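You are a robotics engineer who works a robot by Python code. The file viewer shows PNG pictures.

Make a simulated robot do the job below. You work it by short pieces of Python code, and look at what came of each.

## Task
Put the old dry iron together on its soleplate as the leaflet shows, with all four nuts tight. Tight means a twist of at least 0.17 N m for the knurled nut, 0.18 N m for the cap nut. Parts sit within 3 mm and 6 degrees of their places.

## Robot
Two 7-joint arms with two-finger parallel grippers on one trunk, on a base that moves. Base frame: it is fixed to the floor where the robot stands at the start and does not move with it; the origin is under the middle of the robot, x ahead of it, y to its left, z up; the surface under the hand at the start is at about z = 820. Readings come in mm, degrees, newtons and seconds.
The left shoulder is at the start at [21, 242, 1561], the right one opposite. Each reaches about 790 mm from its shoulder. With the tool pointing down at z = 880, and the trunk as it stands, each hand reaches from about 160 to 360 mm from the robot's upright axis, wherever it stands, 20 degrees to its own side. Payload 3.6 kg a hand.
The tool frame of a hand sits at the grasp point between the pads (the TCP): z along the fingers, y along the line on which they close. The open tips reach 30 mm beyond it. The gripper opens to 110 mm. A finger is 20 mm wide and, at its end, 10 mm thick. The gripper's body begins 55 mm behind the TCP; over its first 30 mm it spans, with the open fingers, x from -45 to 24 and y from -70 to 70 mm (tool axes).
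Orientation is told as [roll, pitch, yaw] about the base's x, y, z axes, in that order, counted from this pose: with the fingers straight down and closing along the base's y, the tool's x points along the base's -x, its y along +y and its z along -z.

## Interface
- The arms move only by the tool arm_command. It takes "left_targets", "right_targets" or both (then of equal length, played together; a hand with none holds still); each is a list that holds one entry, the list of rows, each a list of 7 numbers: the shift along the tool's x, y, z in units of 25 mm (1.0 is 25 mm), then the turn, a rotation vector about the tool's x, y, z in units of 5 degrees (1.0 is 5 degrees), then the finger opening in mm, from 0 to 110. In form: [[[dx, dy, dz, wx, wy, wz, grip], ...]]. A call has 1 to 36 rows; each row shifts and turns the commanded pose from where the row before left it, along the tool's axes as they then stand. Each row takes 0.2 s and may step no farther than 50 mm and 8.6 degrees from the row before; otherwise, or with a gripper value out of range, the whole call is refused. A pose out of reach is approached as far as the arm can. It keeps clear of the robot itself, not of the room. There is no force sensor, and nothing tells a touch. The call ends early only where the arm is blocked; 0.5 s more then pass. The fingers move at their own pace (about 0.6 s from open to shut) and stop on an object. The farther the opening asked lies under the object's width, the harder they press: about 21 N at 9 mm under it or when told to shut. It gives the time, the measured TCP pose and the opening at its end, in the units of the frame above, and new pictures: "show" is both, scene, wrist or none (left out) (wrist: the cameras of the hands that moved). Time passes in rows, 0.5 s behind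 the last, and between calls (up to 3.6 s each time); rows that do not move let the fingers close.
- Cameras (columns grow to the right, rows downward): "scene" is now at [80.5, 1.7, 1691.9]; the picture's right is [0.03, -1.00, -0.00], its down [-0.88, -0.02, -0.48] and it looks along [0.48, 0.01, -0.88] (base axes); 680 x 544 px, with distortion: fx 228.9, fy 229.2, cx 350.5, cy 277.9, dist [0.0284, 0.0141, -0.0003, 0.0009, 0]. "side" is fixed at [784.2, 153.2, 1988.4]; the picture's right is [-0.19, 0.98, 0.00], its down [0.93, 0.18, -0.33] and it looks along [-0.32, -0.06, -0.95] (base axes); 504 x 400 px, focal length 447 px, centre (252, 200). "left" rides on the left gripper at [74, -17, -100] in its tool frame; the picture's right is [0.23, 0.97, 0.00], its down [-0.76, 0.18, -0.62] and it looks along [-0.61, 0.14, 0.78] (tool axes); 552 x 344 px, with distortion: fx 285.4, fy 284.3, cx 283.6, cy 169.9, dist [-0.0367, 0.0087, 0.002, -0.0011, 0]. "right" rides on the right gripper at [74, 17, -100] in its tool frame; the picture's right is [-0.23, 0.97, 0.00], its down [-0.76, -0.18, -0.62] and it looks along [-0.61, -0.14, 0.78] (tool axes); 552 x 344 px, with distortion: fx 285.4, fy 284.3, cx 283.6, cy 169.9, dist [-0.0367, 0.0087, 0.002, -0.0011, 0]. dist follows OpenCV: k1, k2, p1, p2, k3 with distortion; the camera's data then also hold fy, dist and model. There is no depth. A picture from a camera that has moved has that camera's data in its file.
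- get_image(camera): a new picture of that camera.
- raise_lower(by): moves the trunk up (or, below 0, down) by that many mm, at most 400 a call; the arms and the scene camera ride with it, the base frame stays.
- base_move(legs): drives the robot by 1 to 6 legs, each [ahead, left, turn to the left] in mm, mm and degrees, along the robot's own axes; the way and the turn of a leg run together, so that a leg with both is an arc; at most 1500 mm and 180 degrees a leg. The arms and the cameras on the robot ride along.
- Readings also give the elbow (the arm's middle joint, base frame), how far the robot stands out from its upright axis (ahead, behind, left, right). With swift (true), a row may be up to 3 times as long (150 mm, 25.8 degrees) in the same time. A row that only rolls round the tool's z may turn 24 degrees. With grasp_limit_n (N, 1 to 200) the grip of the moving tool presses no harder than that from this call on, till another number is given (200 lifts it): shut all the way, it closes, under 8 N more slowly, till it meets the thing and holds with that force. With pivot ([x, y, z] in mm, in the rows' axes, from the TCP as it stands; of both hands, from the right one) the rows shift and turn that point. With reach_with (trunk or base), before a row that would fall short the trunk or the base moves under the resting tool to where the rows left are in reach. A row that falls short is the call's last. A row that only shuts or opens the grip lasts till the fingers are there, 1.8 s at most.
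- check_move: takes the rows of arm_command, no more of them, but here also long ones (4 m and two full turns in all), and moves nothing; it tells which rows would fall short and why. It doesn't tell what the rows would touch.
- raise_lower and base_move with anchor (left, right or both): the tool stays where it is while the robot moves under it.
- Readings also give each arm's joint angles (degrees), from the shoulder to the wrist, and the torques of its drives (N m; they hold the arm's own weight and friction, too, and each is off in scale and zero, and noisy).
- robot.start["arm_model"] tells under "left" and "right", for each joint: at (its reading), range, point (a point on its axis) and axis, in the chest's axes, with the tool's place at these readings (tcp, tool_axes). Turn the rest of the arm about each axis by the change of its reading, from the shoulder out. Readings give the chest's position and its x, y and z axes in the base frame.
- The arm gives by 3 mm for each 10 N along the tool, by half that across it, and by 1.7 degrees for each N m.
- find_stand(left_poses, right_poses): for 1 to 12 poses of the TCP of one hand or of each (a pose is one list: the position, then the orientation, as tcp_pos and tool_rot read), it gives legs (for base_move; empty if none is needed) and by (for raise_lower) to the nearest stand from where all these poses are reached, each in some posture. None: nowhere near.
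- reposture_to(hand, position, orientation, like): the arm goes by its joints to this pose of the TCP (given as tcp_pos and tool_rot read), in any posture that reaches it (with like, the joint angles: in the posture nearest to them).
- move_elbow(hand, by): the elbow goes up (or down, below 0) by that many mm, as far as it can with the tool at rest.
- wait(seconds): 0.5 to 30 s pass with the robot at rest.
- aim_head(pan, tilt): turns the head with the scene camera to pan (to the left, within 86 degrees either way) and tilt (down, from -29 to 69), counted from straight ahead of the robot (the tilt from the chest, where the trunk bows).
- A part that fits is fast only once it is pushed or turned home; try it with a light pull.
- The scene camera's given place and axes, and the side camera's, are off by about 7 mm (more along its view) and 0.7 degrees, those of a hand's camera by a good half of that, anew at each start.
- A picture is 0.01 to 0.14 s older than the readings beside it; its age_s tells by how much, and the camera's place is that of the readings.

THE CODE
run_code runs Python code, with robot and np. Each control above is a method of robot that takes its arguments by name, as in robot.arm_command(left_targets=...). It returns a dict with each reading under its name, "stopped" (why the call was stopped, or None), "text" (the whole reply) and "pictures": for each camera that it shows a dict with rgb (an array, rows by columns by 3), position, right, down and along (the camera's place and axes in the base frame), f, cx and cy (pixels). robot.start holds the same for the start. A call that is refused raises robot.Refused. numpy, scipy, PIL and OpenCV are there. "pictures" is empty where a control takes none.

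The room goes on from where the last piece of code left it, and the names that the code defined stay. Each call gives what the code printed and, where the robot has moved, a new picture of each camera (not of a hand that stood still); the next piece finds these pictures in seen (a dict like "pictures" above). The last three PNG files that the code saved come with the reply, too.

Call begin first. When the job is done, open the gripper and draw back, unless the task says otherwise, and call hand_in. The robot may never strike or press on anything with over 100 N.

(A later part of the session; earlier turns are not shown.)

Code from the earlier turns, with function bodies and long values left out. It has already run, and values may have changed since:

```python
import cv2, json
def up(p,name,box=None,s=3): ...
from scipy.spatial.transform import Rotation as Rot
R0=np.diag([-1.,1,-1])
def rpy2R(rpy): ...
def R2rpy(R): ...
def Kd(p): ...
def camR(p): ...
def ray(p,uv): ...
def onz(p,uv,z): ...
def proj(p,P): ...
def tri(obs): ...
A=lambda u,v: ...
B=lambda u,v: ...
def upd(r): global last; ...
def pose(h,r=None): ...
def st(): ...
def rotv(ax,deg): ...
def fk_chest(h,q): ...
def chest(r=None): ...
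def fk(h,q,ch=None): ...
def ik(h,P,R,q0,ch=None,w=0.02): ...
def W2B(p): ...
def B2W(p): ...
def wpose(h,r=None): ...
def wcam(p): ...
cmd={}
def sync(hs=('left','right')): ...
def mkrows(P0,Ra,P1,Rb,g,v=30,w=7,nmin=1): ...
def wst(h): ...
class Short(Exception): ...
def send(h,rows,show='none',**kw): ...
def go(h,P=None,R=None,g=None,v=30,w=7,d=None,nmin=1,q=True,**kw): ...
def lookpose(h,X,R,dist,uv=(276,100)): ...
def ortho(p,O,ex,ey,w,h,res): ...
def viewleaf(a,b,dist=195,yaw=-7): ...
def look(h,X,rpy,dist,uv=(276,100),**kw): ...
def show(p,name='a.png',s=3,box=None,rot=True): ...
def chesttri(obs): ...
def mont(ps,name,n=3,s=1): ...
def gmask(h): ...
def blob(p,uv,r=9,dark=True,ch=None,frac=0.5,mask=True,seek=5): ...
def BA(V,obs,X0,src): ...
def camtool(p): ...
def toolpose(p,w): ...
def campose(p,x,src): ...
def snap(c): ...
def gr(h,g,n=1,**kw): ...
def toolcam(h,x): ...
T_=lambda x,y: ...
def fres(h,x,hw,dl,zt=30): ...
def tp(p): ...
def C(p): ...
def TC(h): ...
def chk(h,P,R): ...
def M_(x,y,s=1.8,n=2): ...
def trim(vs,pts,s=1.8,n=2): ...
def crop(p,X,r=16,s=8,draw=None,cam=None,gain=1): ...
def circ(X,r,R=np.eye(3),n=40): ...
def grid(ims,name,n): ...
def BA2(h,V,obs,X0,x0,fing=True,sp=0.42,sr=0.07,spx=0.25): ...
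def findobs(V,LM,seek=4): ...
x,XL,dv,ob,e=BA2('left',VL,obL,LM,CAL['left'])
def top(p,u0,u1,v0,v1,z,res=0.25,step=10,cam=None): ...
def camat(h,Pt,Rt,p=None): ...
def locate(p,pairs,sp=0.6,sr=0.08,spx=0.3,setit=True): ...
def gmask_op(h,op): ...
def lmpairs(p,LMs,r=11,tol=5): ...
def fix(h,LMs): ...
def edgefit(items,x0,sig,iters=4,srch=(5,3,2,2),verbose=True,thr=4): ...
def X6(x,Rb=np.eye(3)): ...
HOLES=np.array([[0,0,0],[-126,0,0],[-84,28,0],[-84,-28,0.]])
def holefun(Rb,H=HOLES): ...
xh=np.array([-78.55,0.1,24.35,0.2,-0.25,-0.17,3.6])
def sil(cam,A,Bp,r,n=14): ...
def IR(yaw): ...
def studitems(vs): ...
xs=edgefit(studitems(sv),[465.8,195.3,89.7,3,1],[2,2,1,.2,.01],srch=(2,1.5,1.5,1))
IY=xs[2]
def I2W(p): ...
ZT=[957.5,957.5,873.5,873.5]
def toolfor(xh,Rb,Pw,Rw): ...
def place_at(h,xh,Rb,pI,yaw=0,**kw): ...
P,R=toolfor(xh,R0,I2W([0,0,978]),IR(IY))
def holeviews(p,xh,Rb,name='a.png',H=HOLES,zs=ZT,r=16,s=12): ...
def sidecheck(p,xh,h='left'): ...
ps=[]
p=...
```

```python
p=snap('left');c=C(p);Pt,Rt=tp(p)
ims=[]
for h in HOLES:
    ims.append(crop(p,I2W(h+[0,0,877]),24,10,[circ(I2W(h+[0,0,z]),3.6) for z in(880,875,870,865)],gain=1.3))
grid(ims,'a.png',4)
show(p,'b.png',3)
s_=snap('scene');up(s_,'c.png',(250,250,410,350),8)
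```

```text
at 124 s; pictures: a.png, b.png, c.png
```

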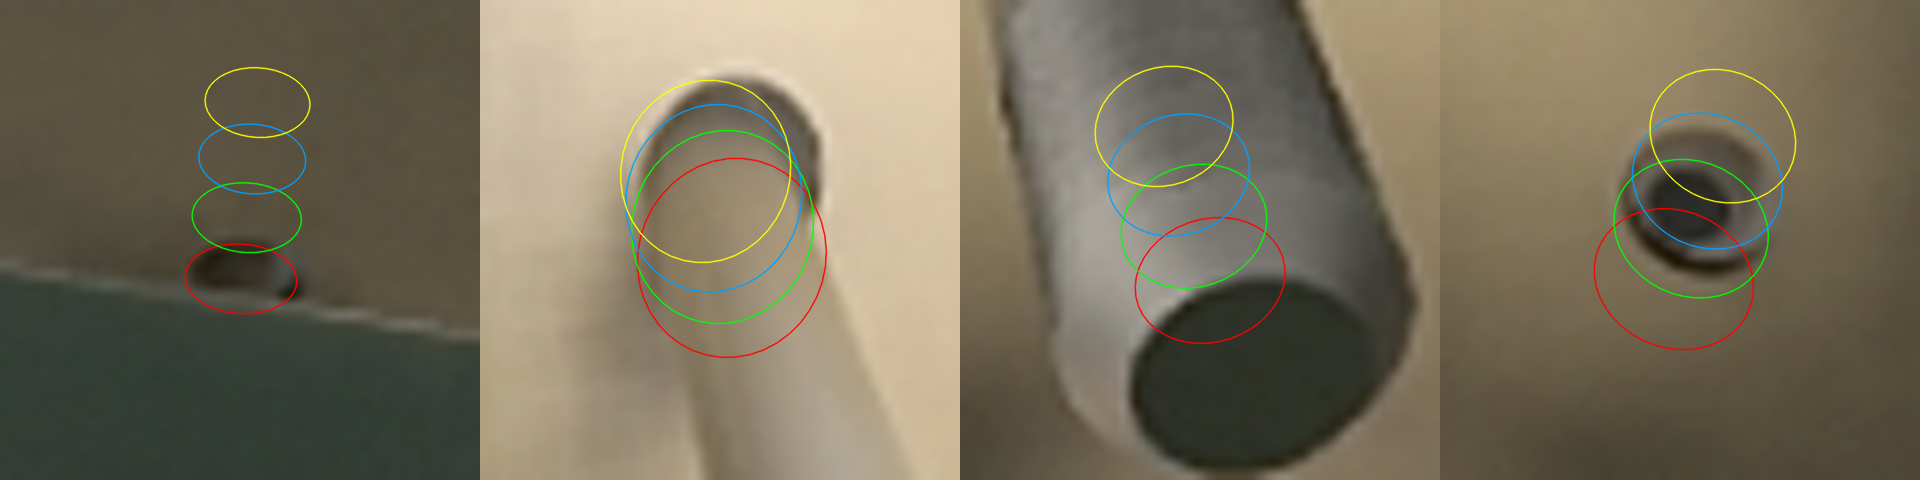

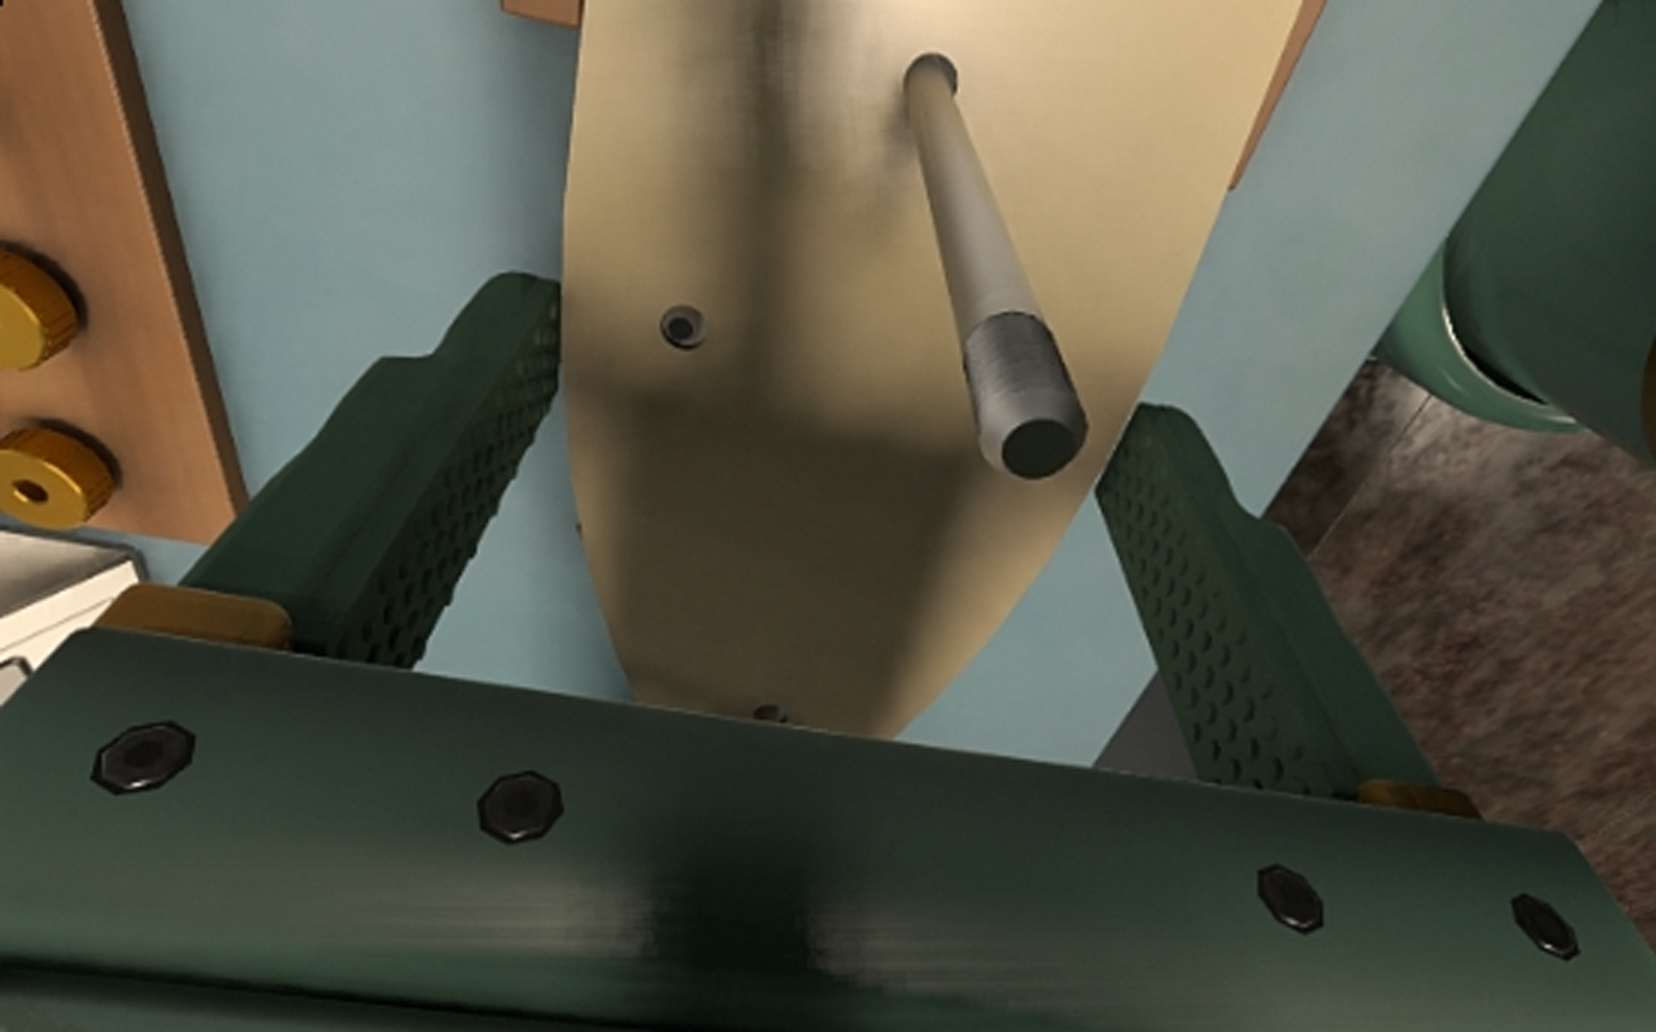

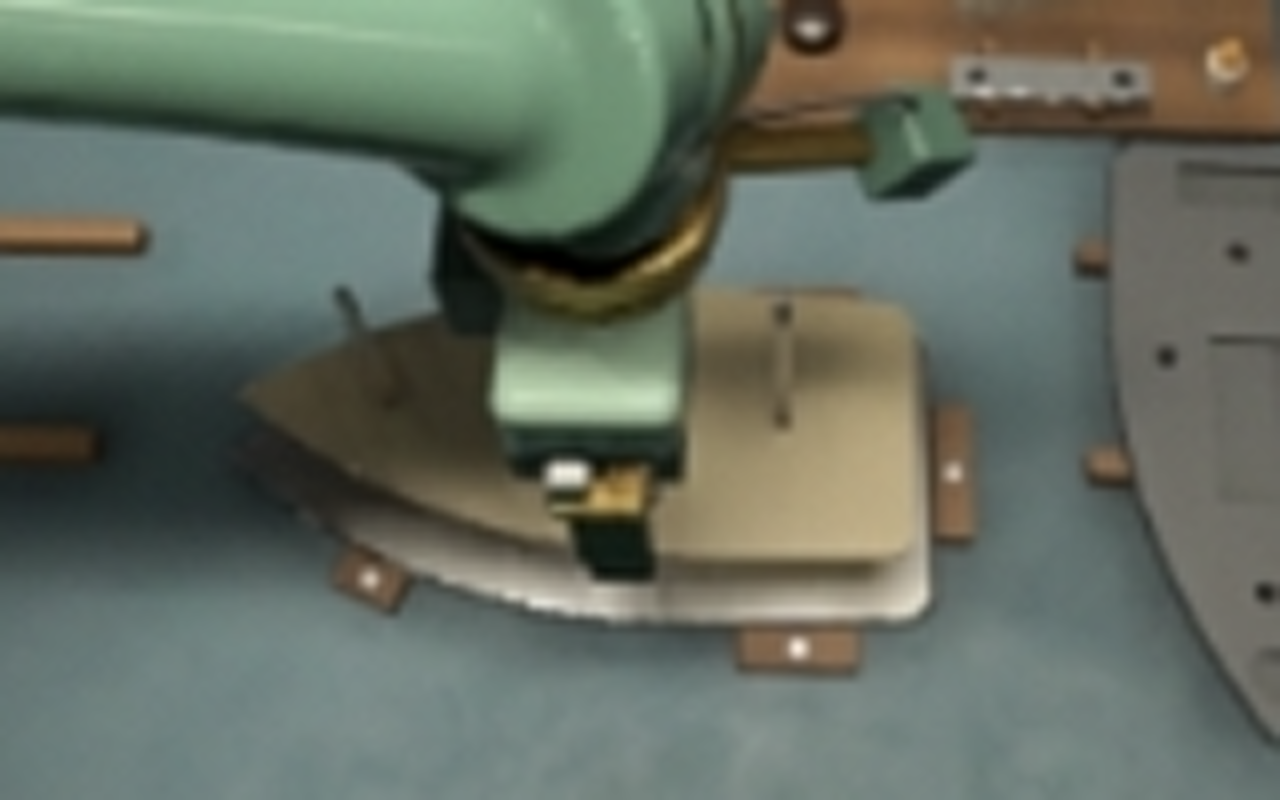

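```python
def zviews(p,zs,H=HOLES):
    return [crop(p,I2W(h+[0,0,np.mean(zs)]),24,10,[circ(I2W(h+[0,0,z]),3.6) for z in zs],gain=1.3) for h in H]
go('left',d=[-0.3,0,-4],v=2);p=snap('left');a=zviews(p,(876,871,866,861))
go('left',d=[0,0,-6],v=2);p=snap('left');b=zviews(p,(870,865,860,855))
grid(a+b,'a.png',4)
```

```text
left [463.8 117.7 899.3] [-0.2  0.  89.8] op 92.7 err [-1.3  0.9 -1.4] [ 0.2 -0.4  0.2] elb [ 429.8  399.6 1154. ] q [  64   21  -98  105   87  -96 -152]
left [465.3 118.8 896.8] [-0.2  0.  89.8] op 92.7 err [0.2 2.  2.1] [ 0.2 -0.4  0.2] elb [ 433.3  398.3 1148.6] q [  63   21  -98  105   86  -96 -153]
at 126 s; pictures: scene, left, side, a.png
```

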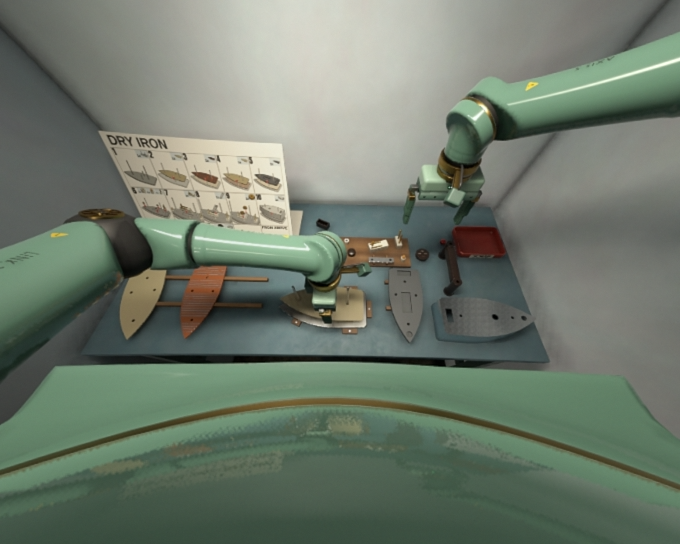

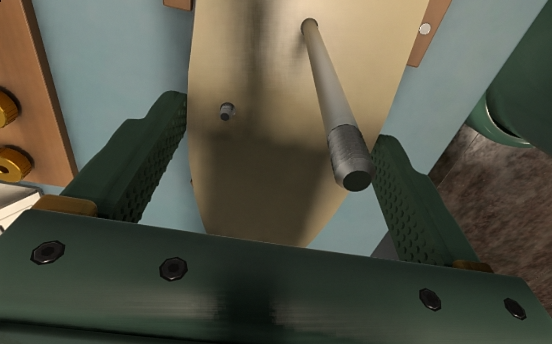

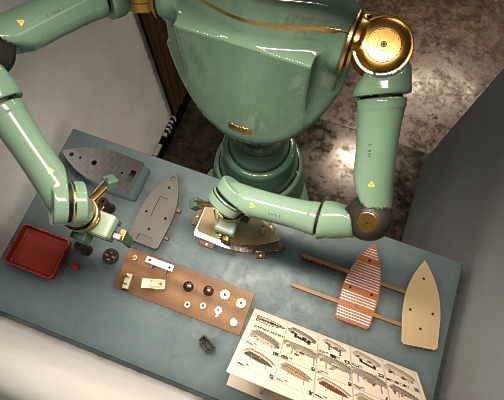

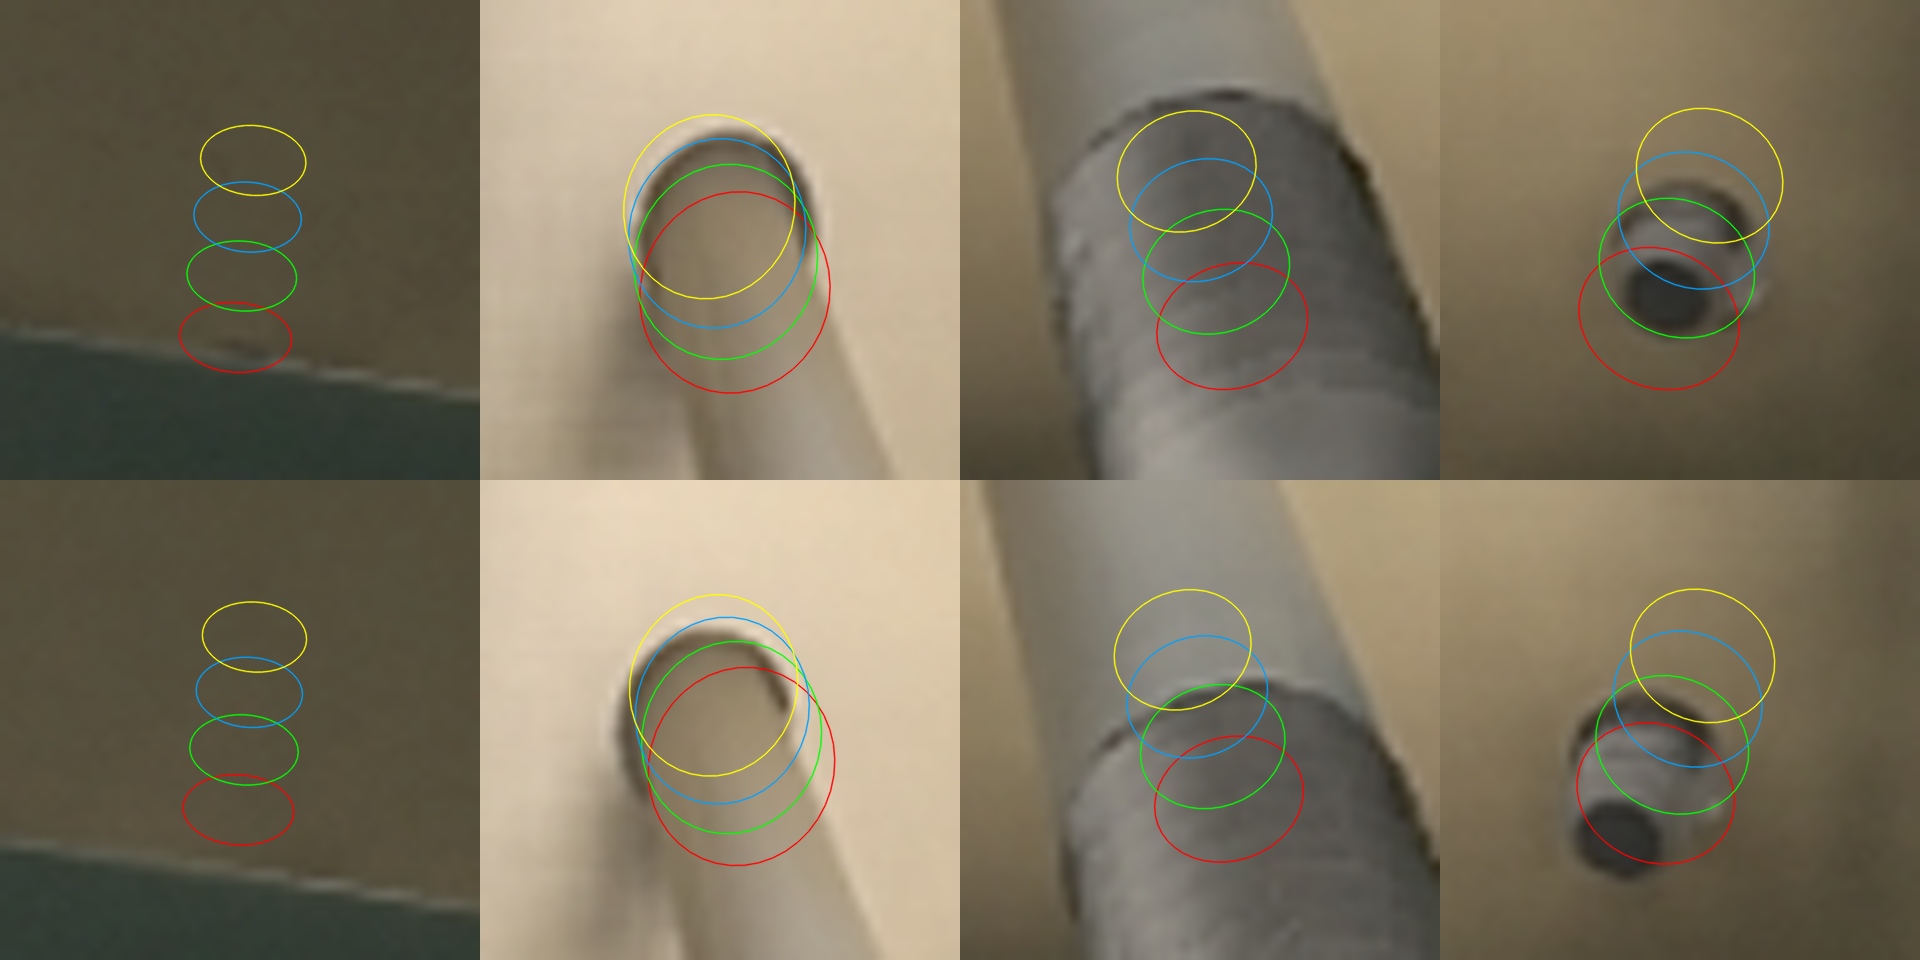

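```python
def pivot(h,axis,deg,zt=28,**kw):
    P,R=cmd[h];Q=P+R@[0,0,zt];Rn=rotv(axis,deg)@R
    return go(h,Q-Rn@[0,0,zt],Rn,**kw)
go('left',d=[0,-0.5,1.5],v=2)
pivot('left',[1,0,0],-5,w=1.5)
p=snap('left');grid(zviews(p,(876,871,866,861)),'a.png',4)
s_=snap('scene');up(s_,'c.png',(250,250,410,350),8)
```

```text
left [465.3 118.8 896.7] [-0.2  0.  89.8] op 92.7 err [0.2 2.5 0.5] [ 0.2 -0.4  0.2] elb [ 433.3  398.3 1148.6] q [  63   22  -98  105   86  -96 -153]
left [465.9 120.9 895.1] [ 0.   5.  89.6] op 92.7 err [ 0.9  2.2 -1. ] [ 0.2 -0.2  0. ] elb [ 422.2  416.7 1146.4] q [  61   25  -96  107   83  -90 -158]
at 128 s; pictures: scene, left, side, a.png, c.png
```

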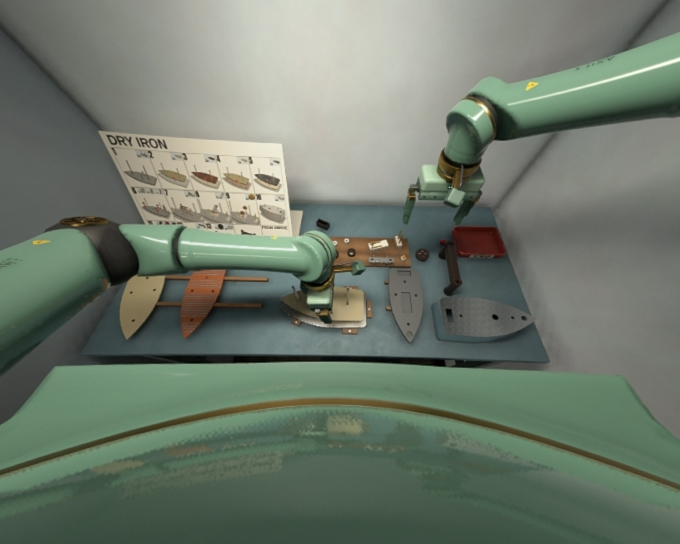

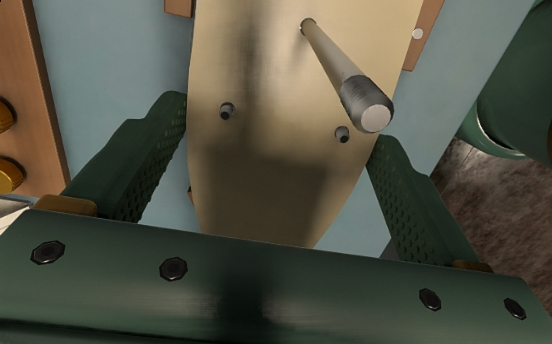

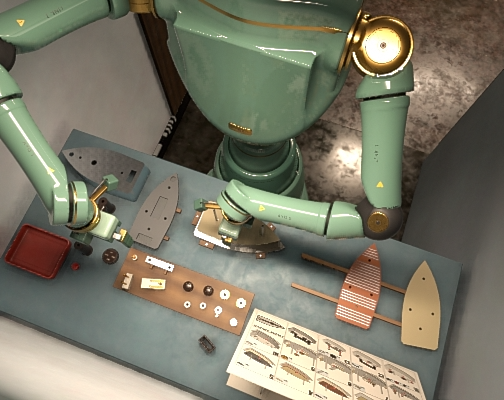

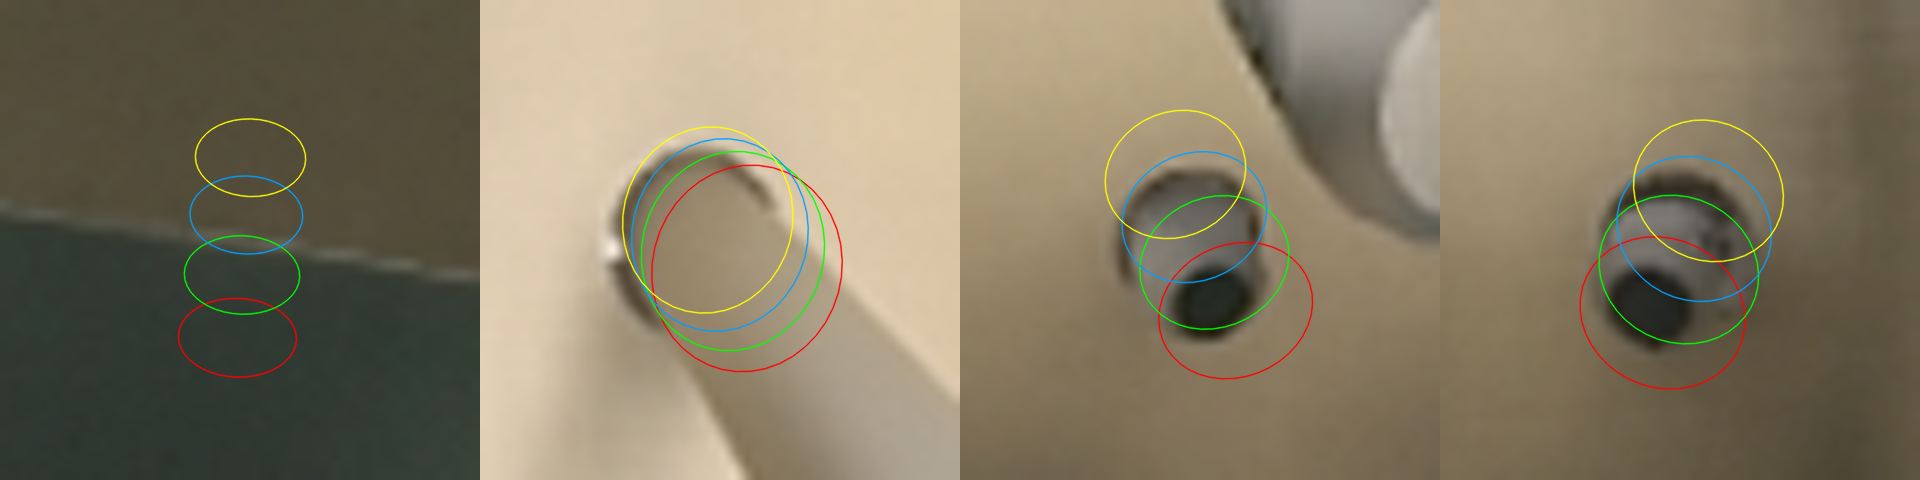

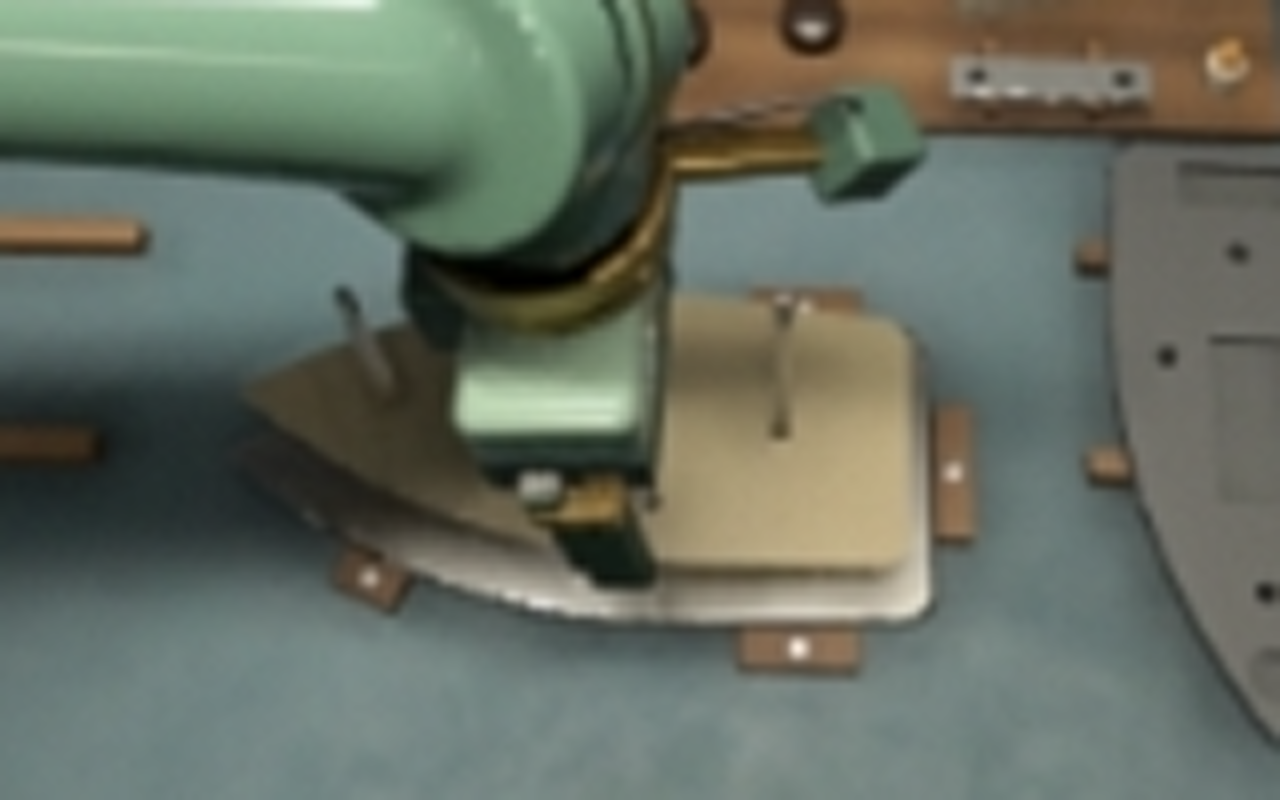

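```python
pivot('left',[1,0,0],5,w=2.5)
gr('left',102,n=2)
p=snap('left');grid(zviews(p,(876,866,850,830)),'a.png',4)
s_=snap('scene');up(s_,'c.png',(250,250,410,350),8)
```

```text
left [464.3 119.6 896.6] [-0.4  0.3 89.9] op 92.7 err [-0.8  3.3  0.4] [-0.1 -0.6  0.3] elb [ 434.3  399.1 1153.5] q [  63   22  -98  105   86  -96 -153]
opening 101.5
at 129 s; pictures: scene, left, side, a.png, c.png
```

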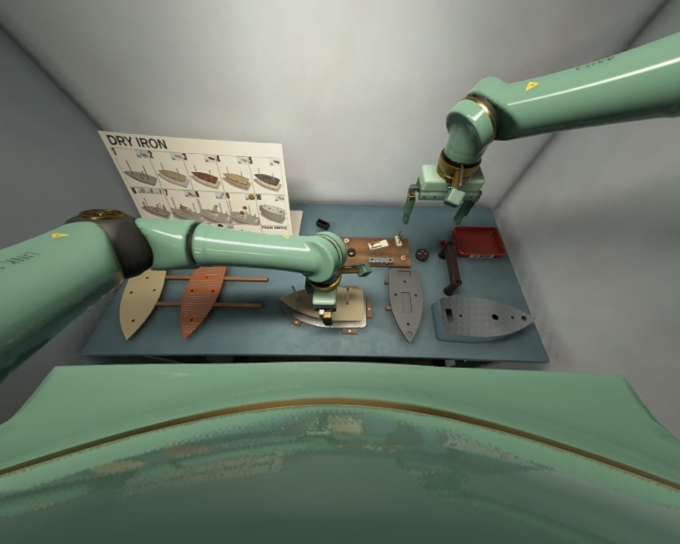

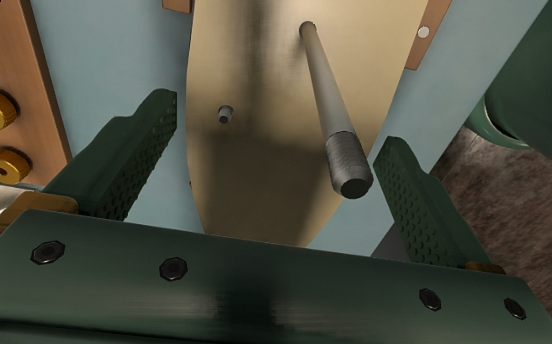

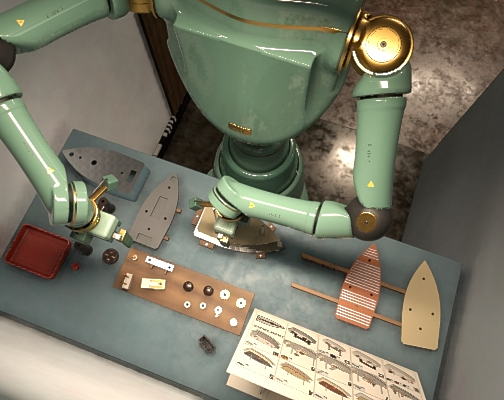

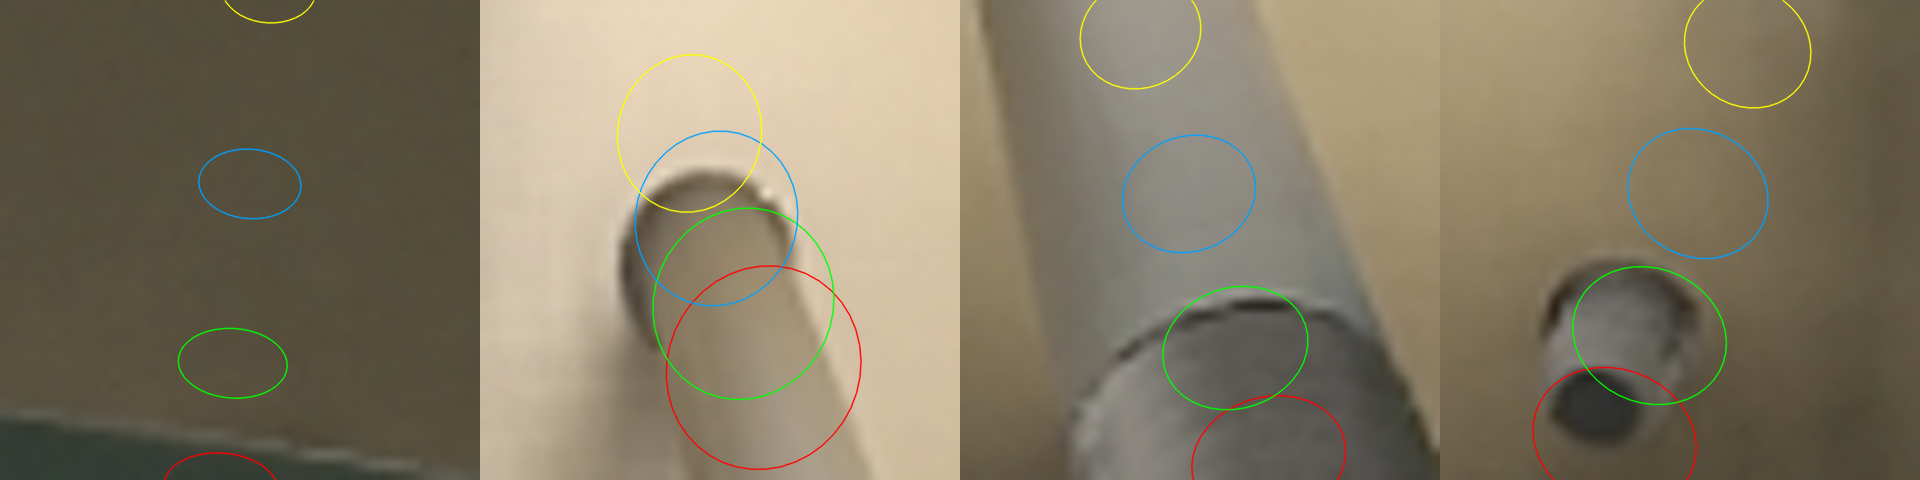

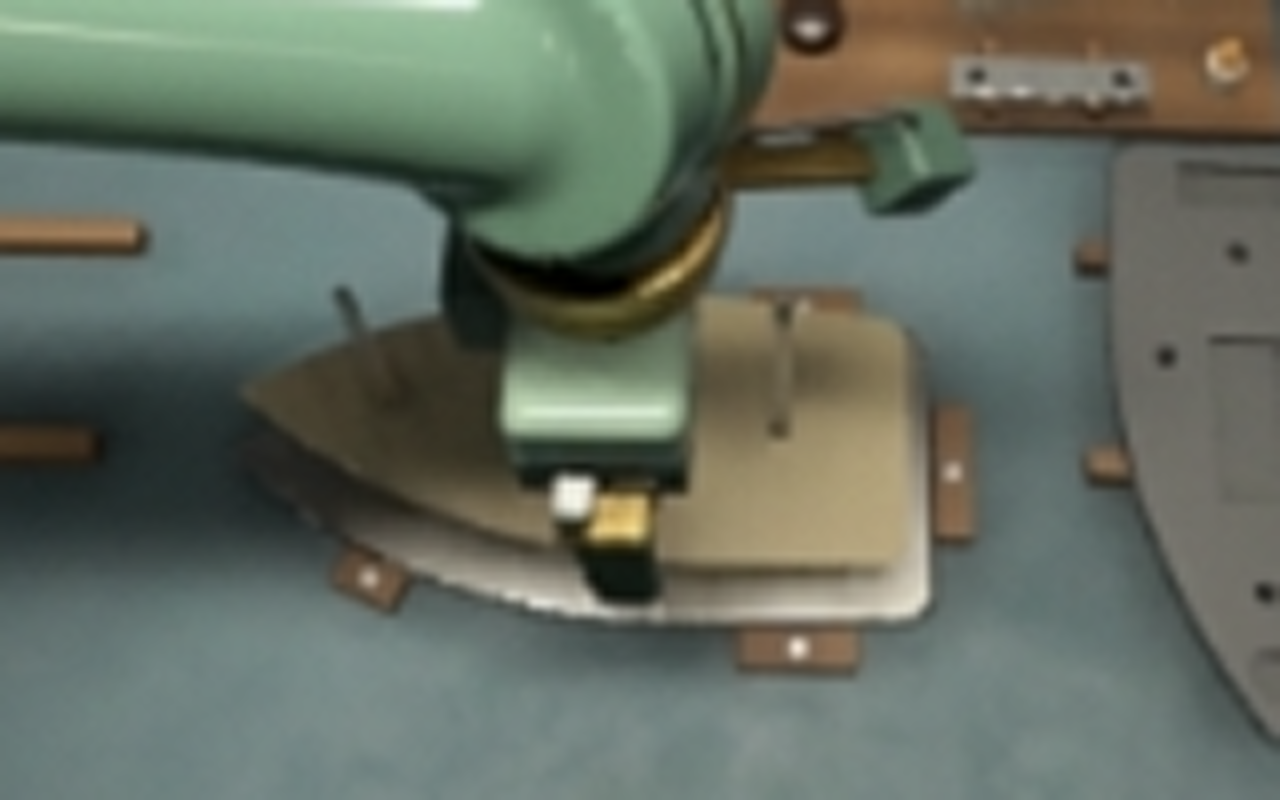

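```python
go('left',d=[0,0,105],v=15)
go('left',[470,180,1005],[0,0,-180],g=110)
pa=look('left',[465,150,860],[0,-20,-180],260)
c=C(pa)
im=ortho(c,np.array([465.6,280,970.]),np.array([0,-1.,0]),np.array([0,0,-1.]),280,160,0.2).copy()
for z in range(820,970,10):cv2.putText(im,str(z),(0,int((970-z)*5)+4),0,.45,(255,255,0));cv2.line(im,(35,int((970-z)*5)),(60,int((970-z)*5)),(255,255,0))
up(im,'a.png',None,1)
grid([crop(pa,I2W(h+[0,0,868]),24,10,[circ(I2W(h+[0,0,z]),3.6) for z in (880,873,866,859)],gain=1.3) for h in HOLES],'b.png',4)
xs2=edgefit(studitems([pa]),np.r_[xs[:4],1],[1,1,.5,.01,.0001],srch=(2,1.5,1.5,1))
```

```text
left [ 463.3  116.2 1000.1] [-0.3  0.2 89.9] op 101.5 err [-1.7 -0.1 -1.1] [ 0.  -0.5  0.3] elb [ 460.8  405.  1220.2] q [  77   23  -96  116  104 -104 -143]
left [ 468.3  181.2 1004.2] [  -0.1    0.3 -179.8] op 109.5 err [-1.7  1.2 -0.8] [ 0.1 -0.3  0.2] elb [ 441.6  461.1 1251.1] q [  83   34 -101  122  102  -96  -60]
left [543.7 150.3 975.4] [  0.1 -20.  180. ] op 109.5 err [ 0.5 -0.8 -0.8] [-0.1 -0.   0. ] elb [ 466.5  390.6 1227.3] q [  79   20  -98   83  128 -102  -86]
edgefit [466.17, 194.68, 89.5, 2.81, 1.0] n 113 med 0.13 sd [0.33, 0.07, 0.19, 0.01, 0.0]
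at 136 s; pictures: scene, left, side, a.png, b.png
```

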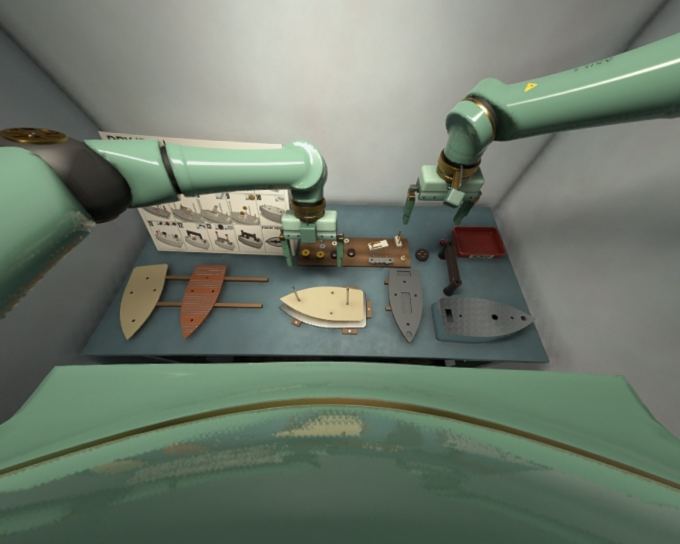

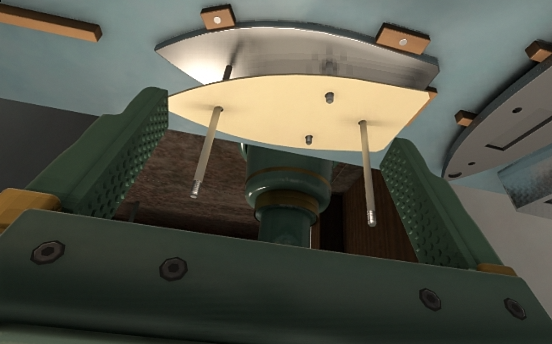

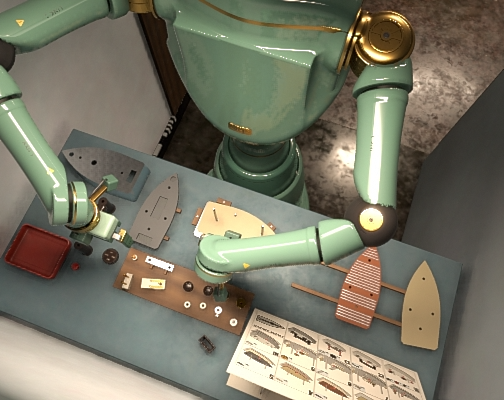

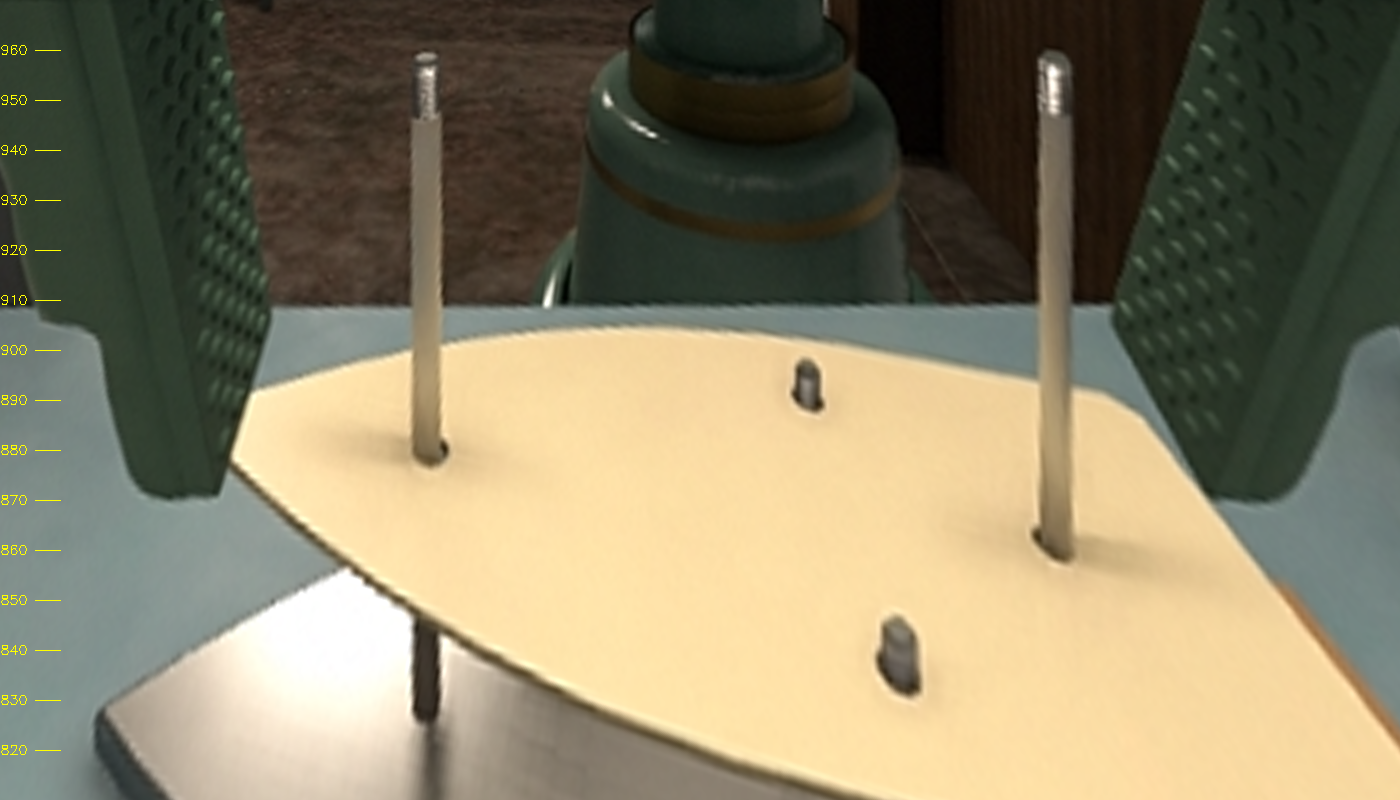

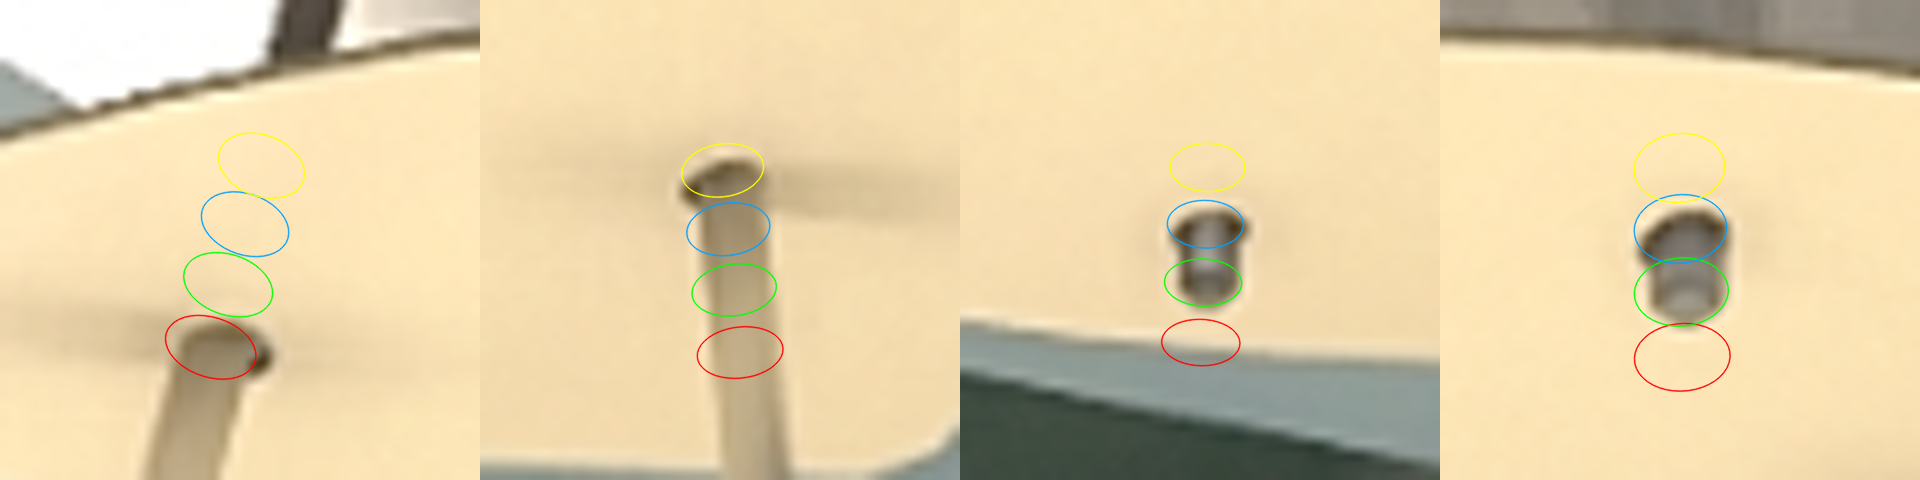

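```python
go('left',[480,200,1005],[0,0,-180])
P=I2W([33,0,1000]);print(chk('left',P,[0,0,90])['text'])
go('left',P,[0,0,-225],g=0);go('left',P,[0,0,90])
go('left',I2W([33,0,922]),v=15);p=snap('left');ps=[p]
for i in range(3):
    go('left',d=[0,0,-4],v=2);ps.append(snap('left'))
mont(ps,'a.png',2,1.8)
```

```text
left [ 477.8  198.8 1004.9] [   0.2    0.5 -179.8] op 109.5 err [-2.2 -1.2 -0.1] [-0.2 -0.5  0.2] elb [ 433.2  481.8 1256.4] q [  83   38 -101  122  102  -95  -64]
every row is in reach
left [465.6 228.5 999.5] [ -0.1   0.  135.1] op 65.6 err [-0.3  0.3 -0.5] [ 0.1 -0.1  0.1] elb [ 409.6  508.9 1242.8] q [  79   44  -99  126  100  -97 -111]
left [464.7 227.9 999.3] [ 0.  -0.1 90. ] op 17.6 err [-1.2 -0.4 -0.7] [ 0.1 -0.   0. ] elb [ 407.7  506.6 1236.9] q [  77   44  -96  126  101 -100 -156]
left [465.1 228.8 923.5] [-0.3  0.  89.9] op 0.0 err [-0.8  0.6  1.5] [-0.  -0.3 -0.1] elb [ 397.8  498.7 1191.1] q [  66   42  -98  118   86  -92 -162]
left [464.4 228.8 918. ] [-0.3  0.  89.8] op 0.0 err [-1.5  0.6 -0. ] [-0.  -0.3 -0.2] elb [ 393.1  496.9 1186.6] q [  66   42  -98  118   86  -92 -162]
left [465.  229.1 912.6] [-0.3  0.  89.8] op 0.0 err [-0.9  0.9 -1.4] [-0.  -0.3 -0.2] elb [ 392.3  497.4 1186.3] q [  66   42  -98  117   85  -91 -162]
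left [464.8 228.3 910.1] [-0.3  0.  89.9] op 0.0 err [-1.   0.   0.1] [-0.  -0.3 -0.1] elb [ 394.6  494.9 1184.7] q [  65   42  -98  116   84  -91 -163]
at 146 s; pictures: scene, left, side, a.png
```

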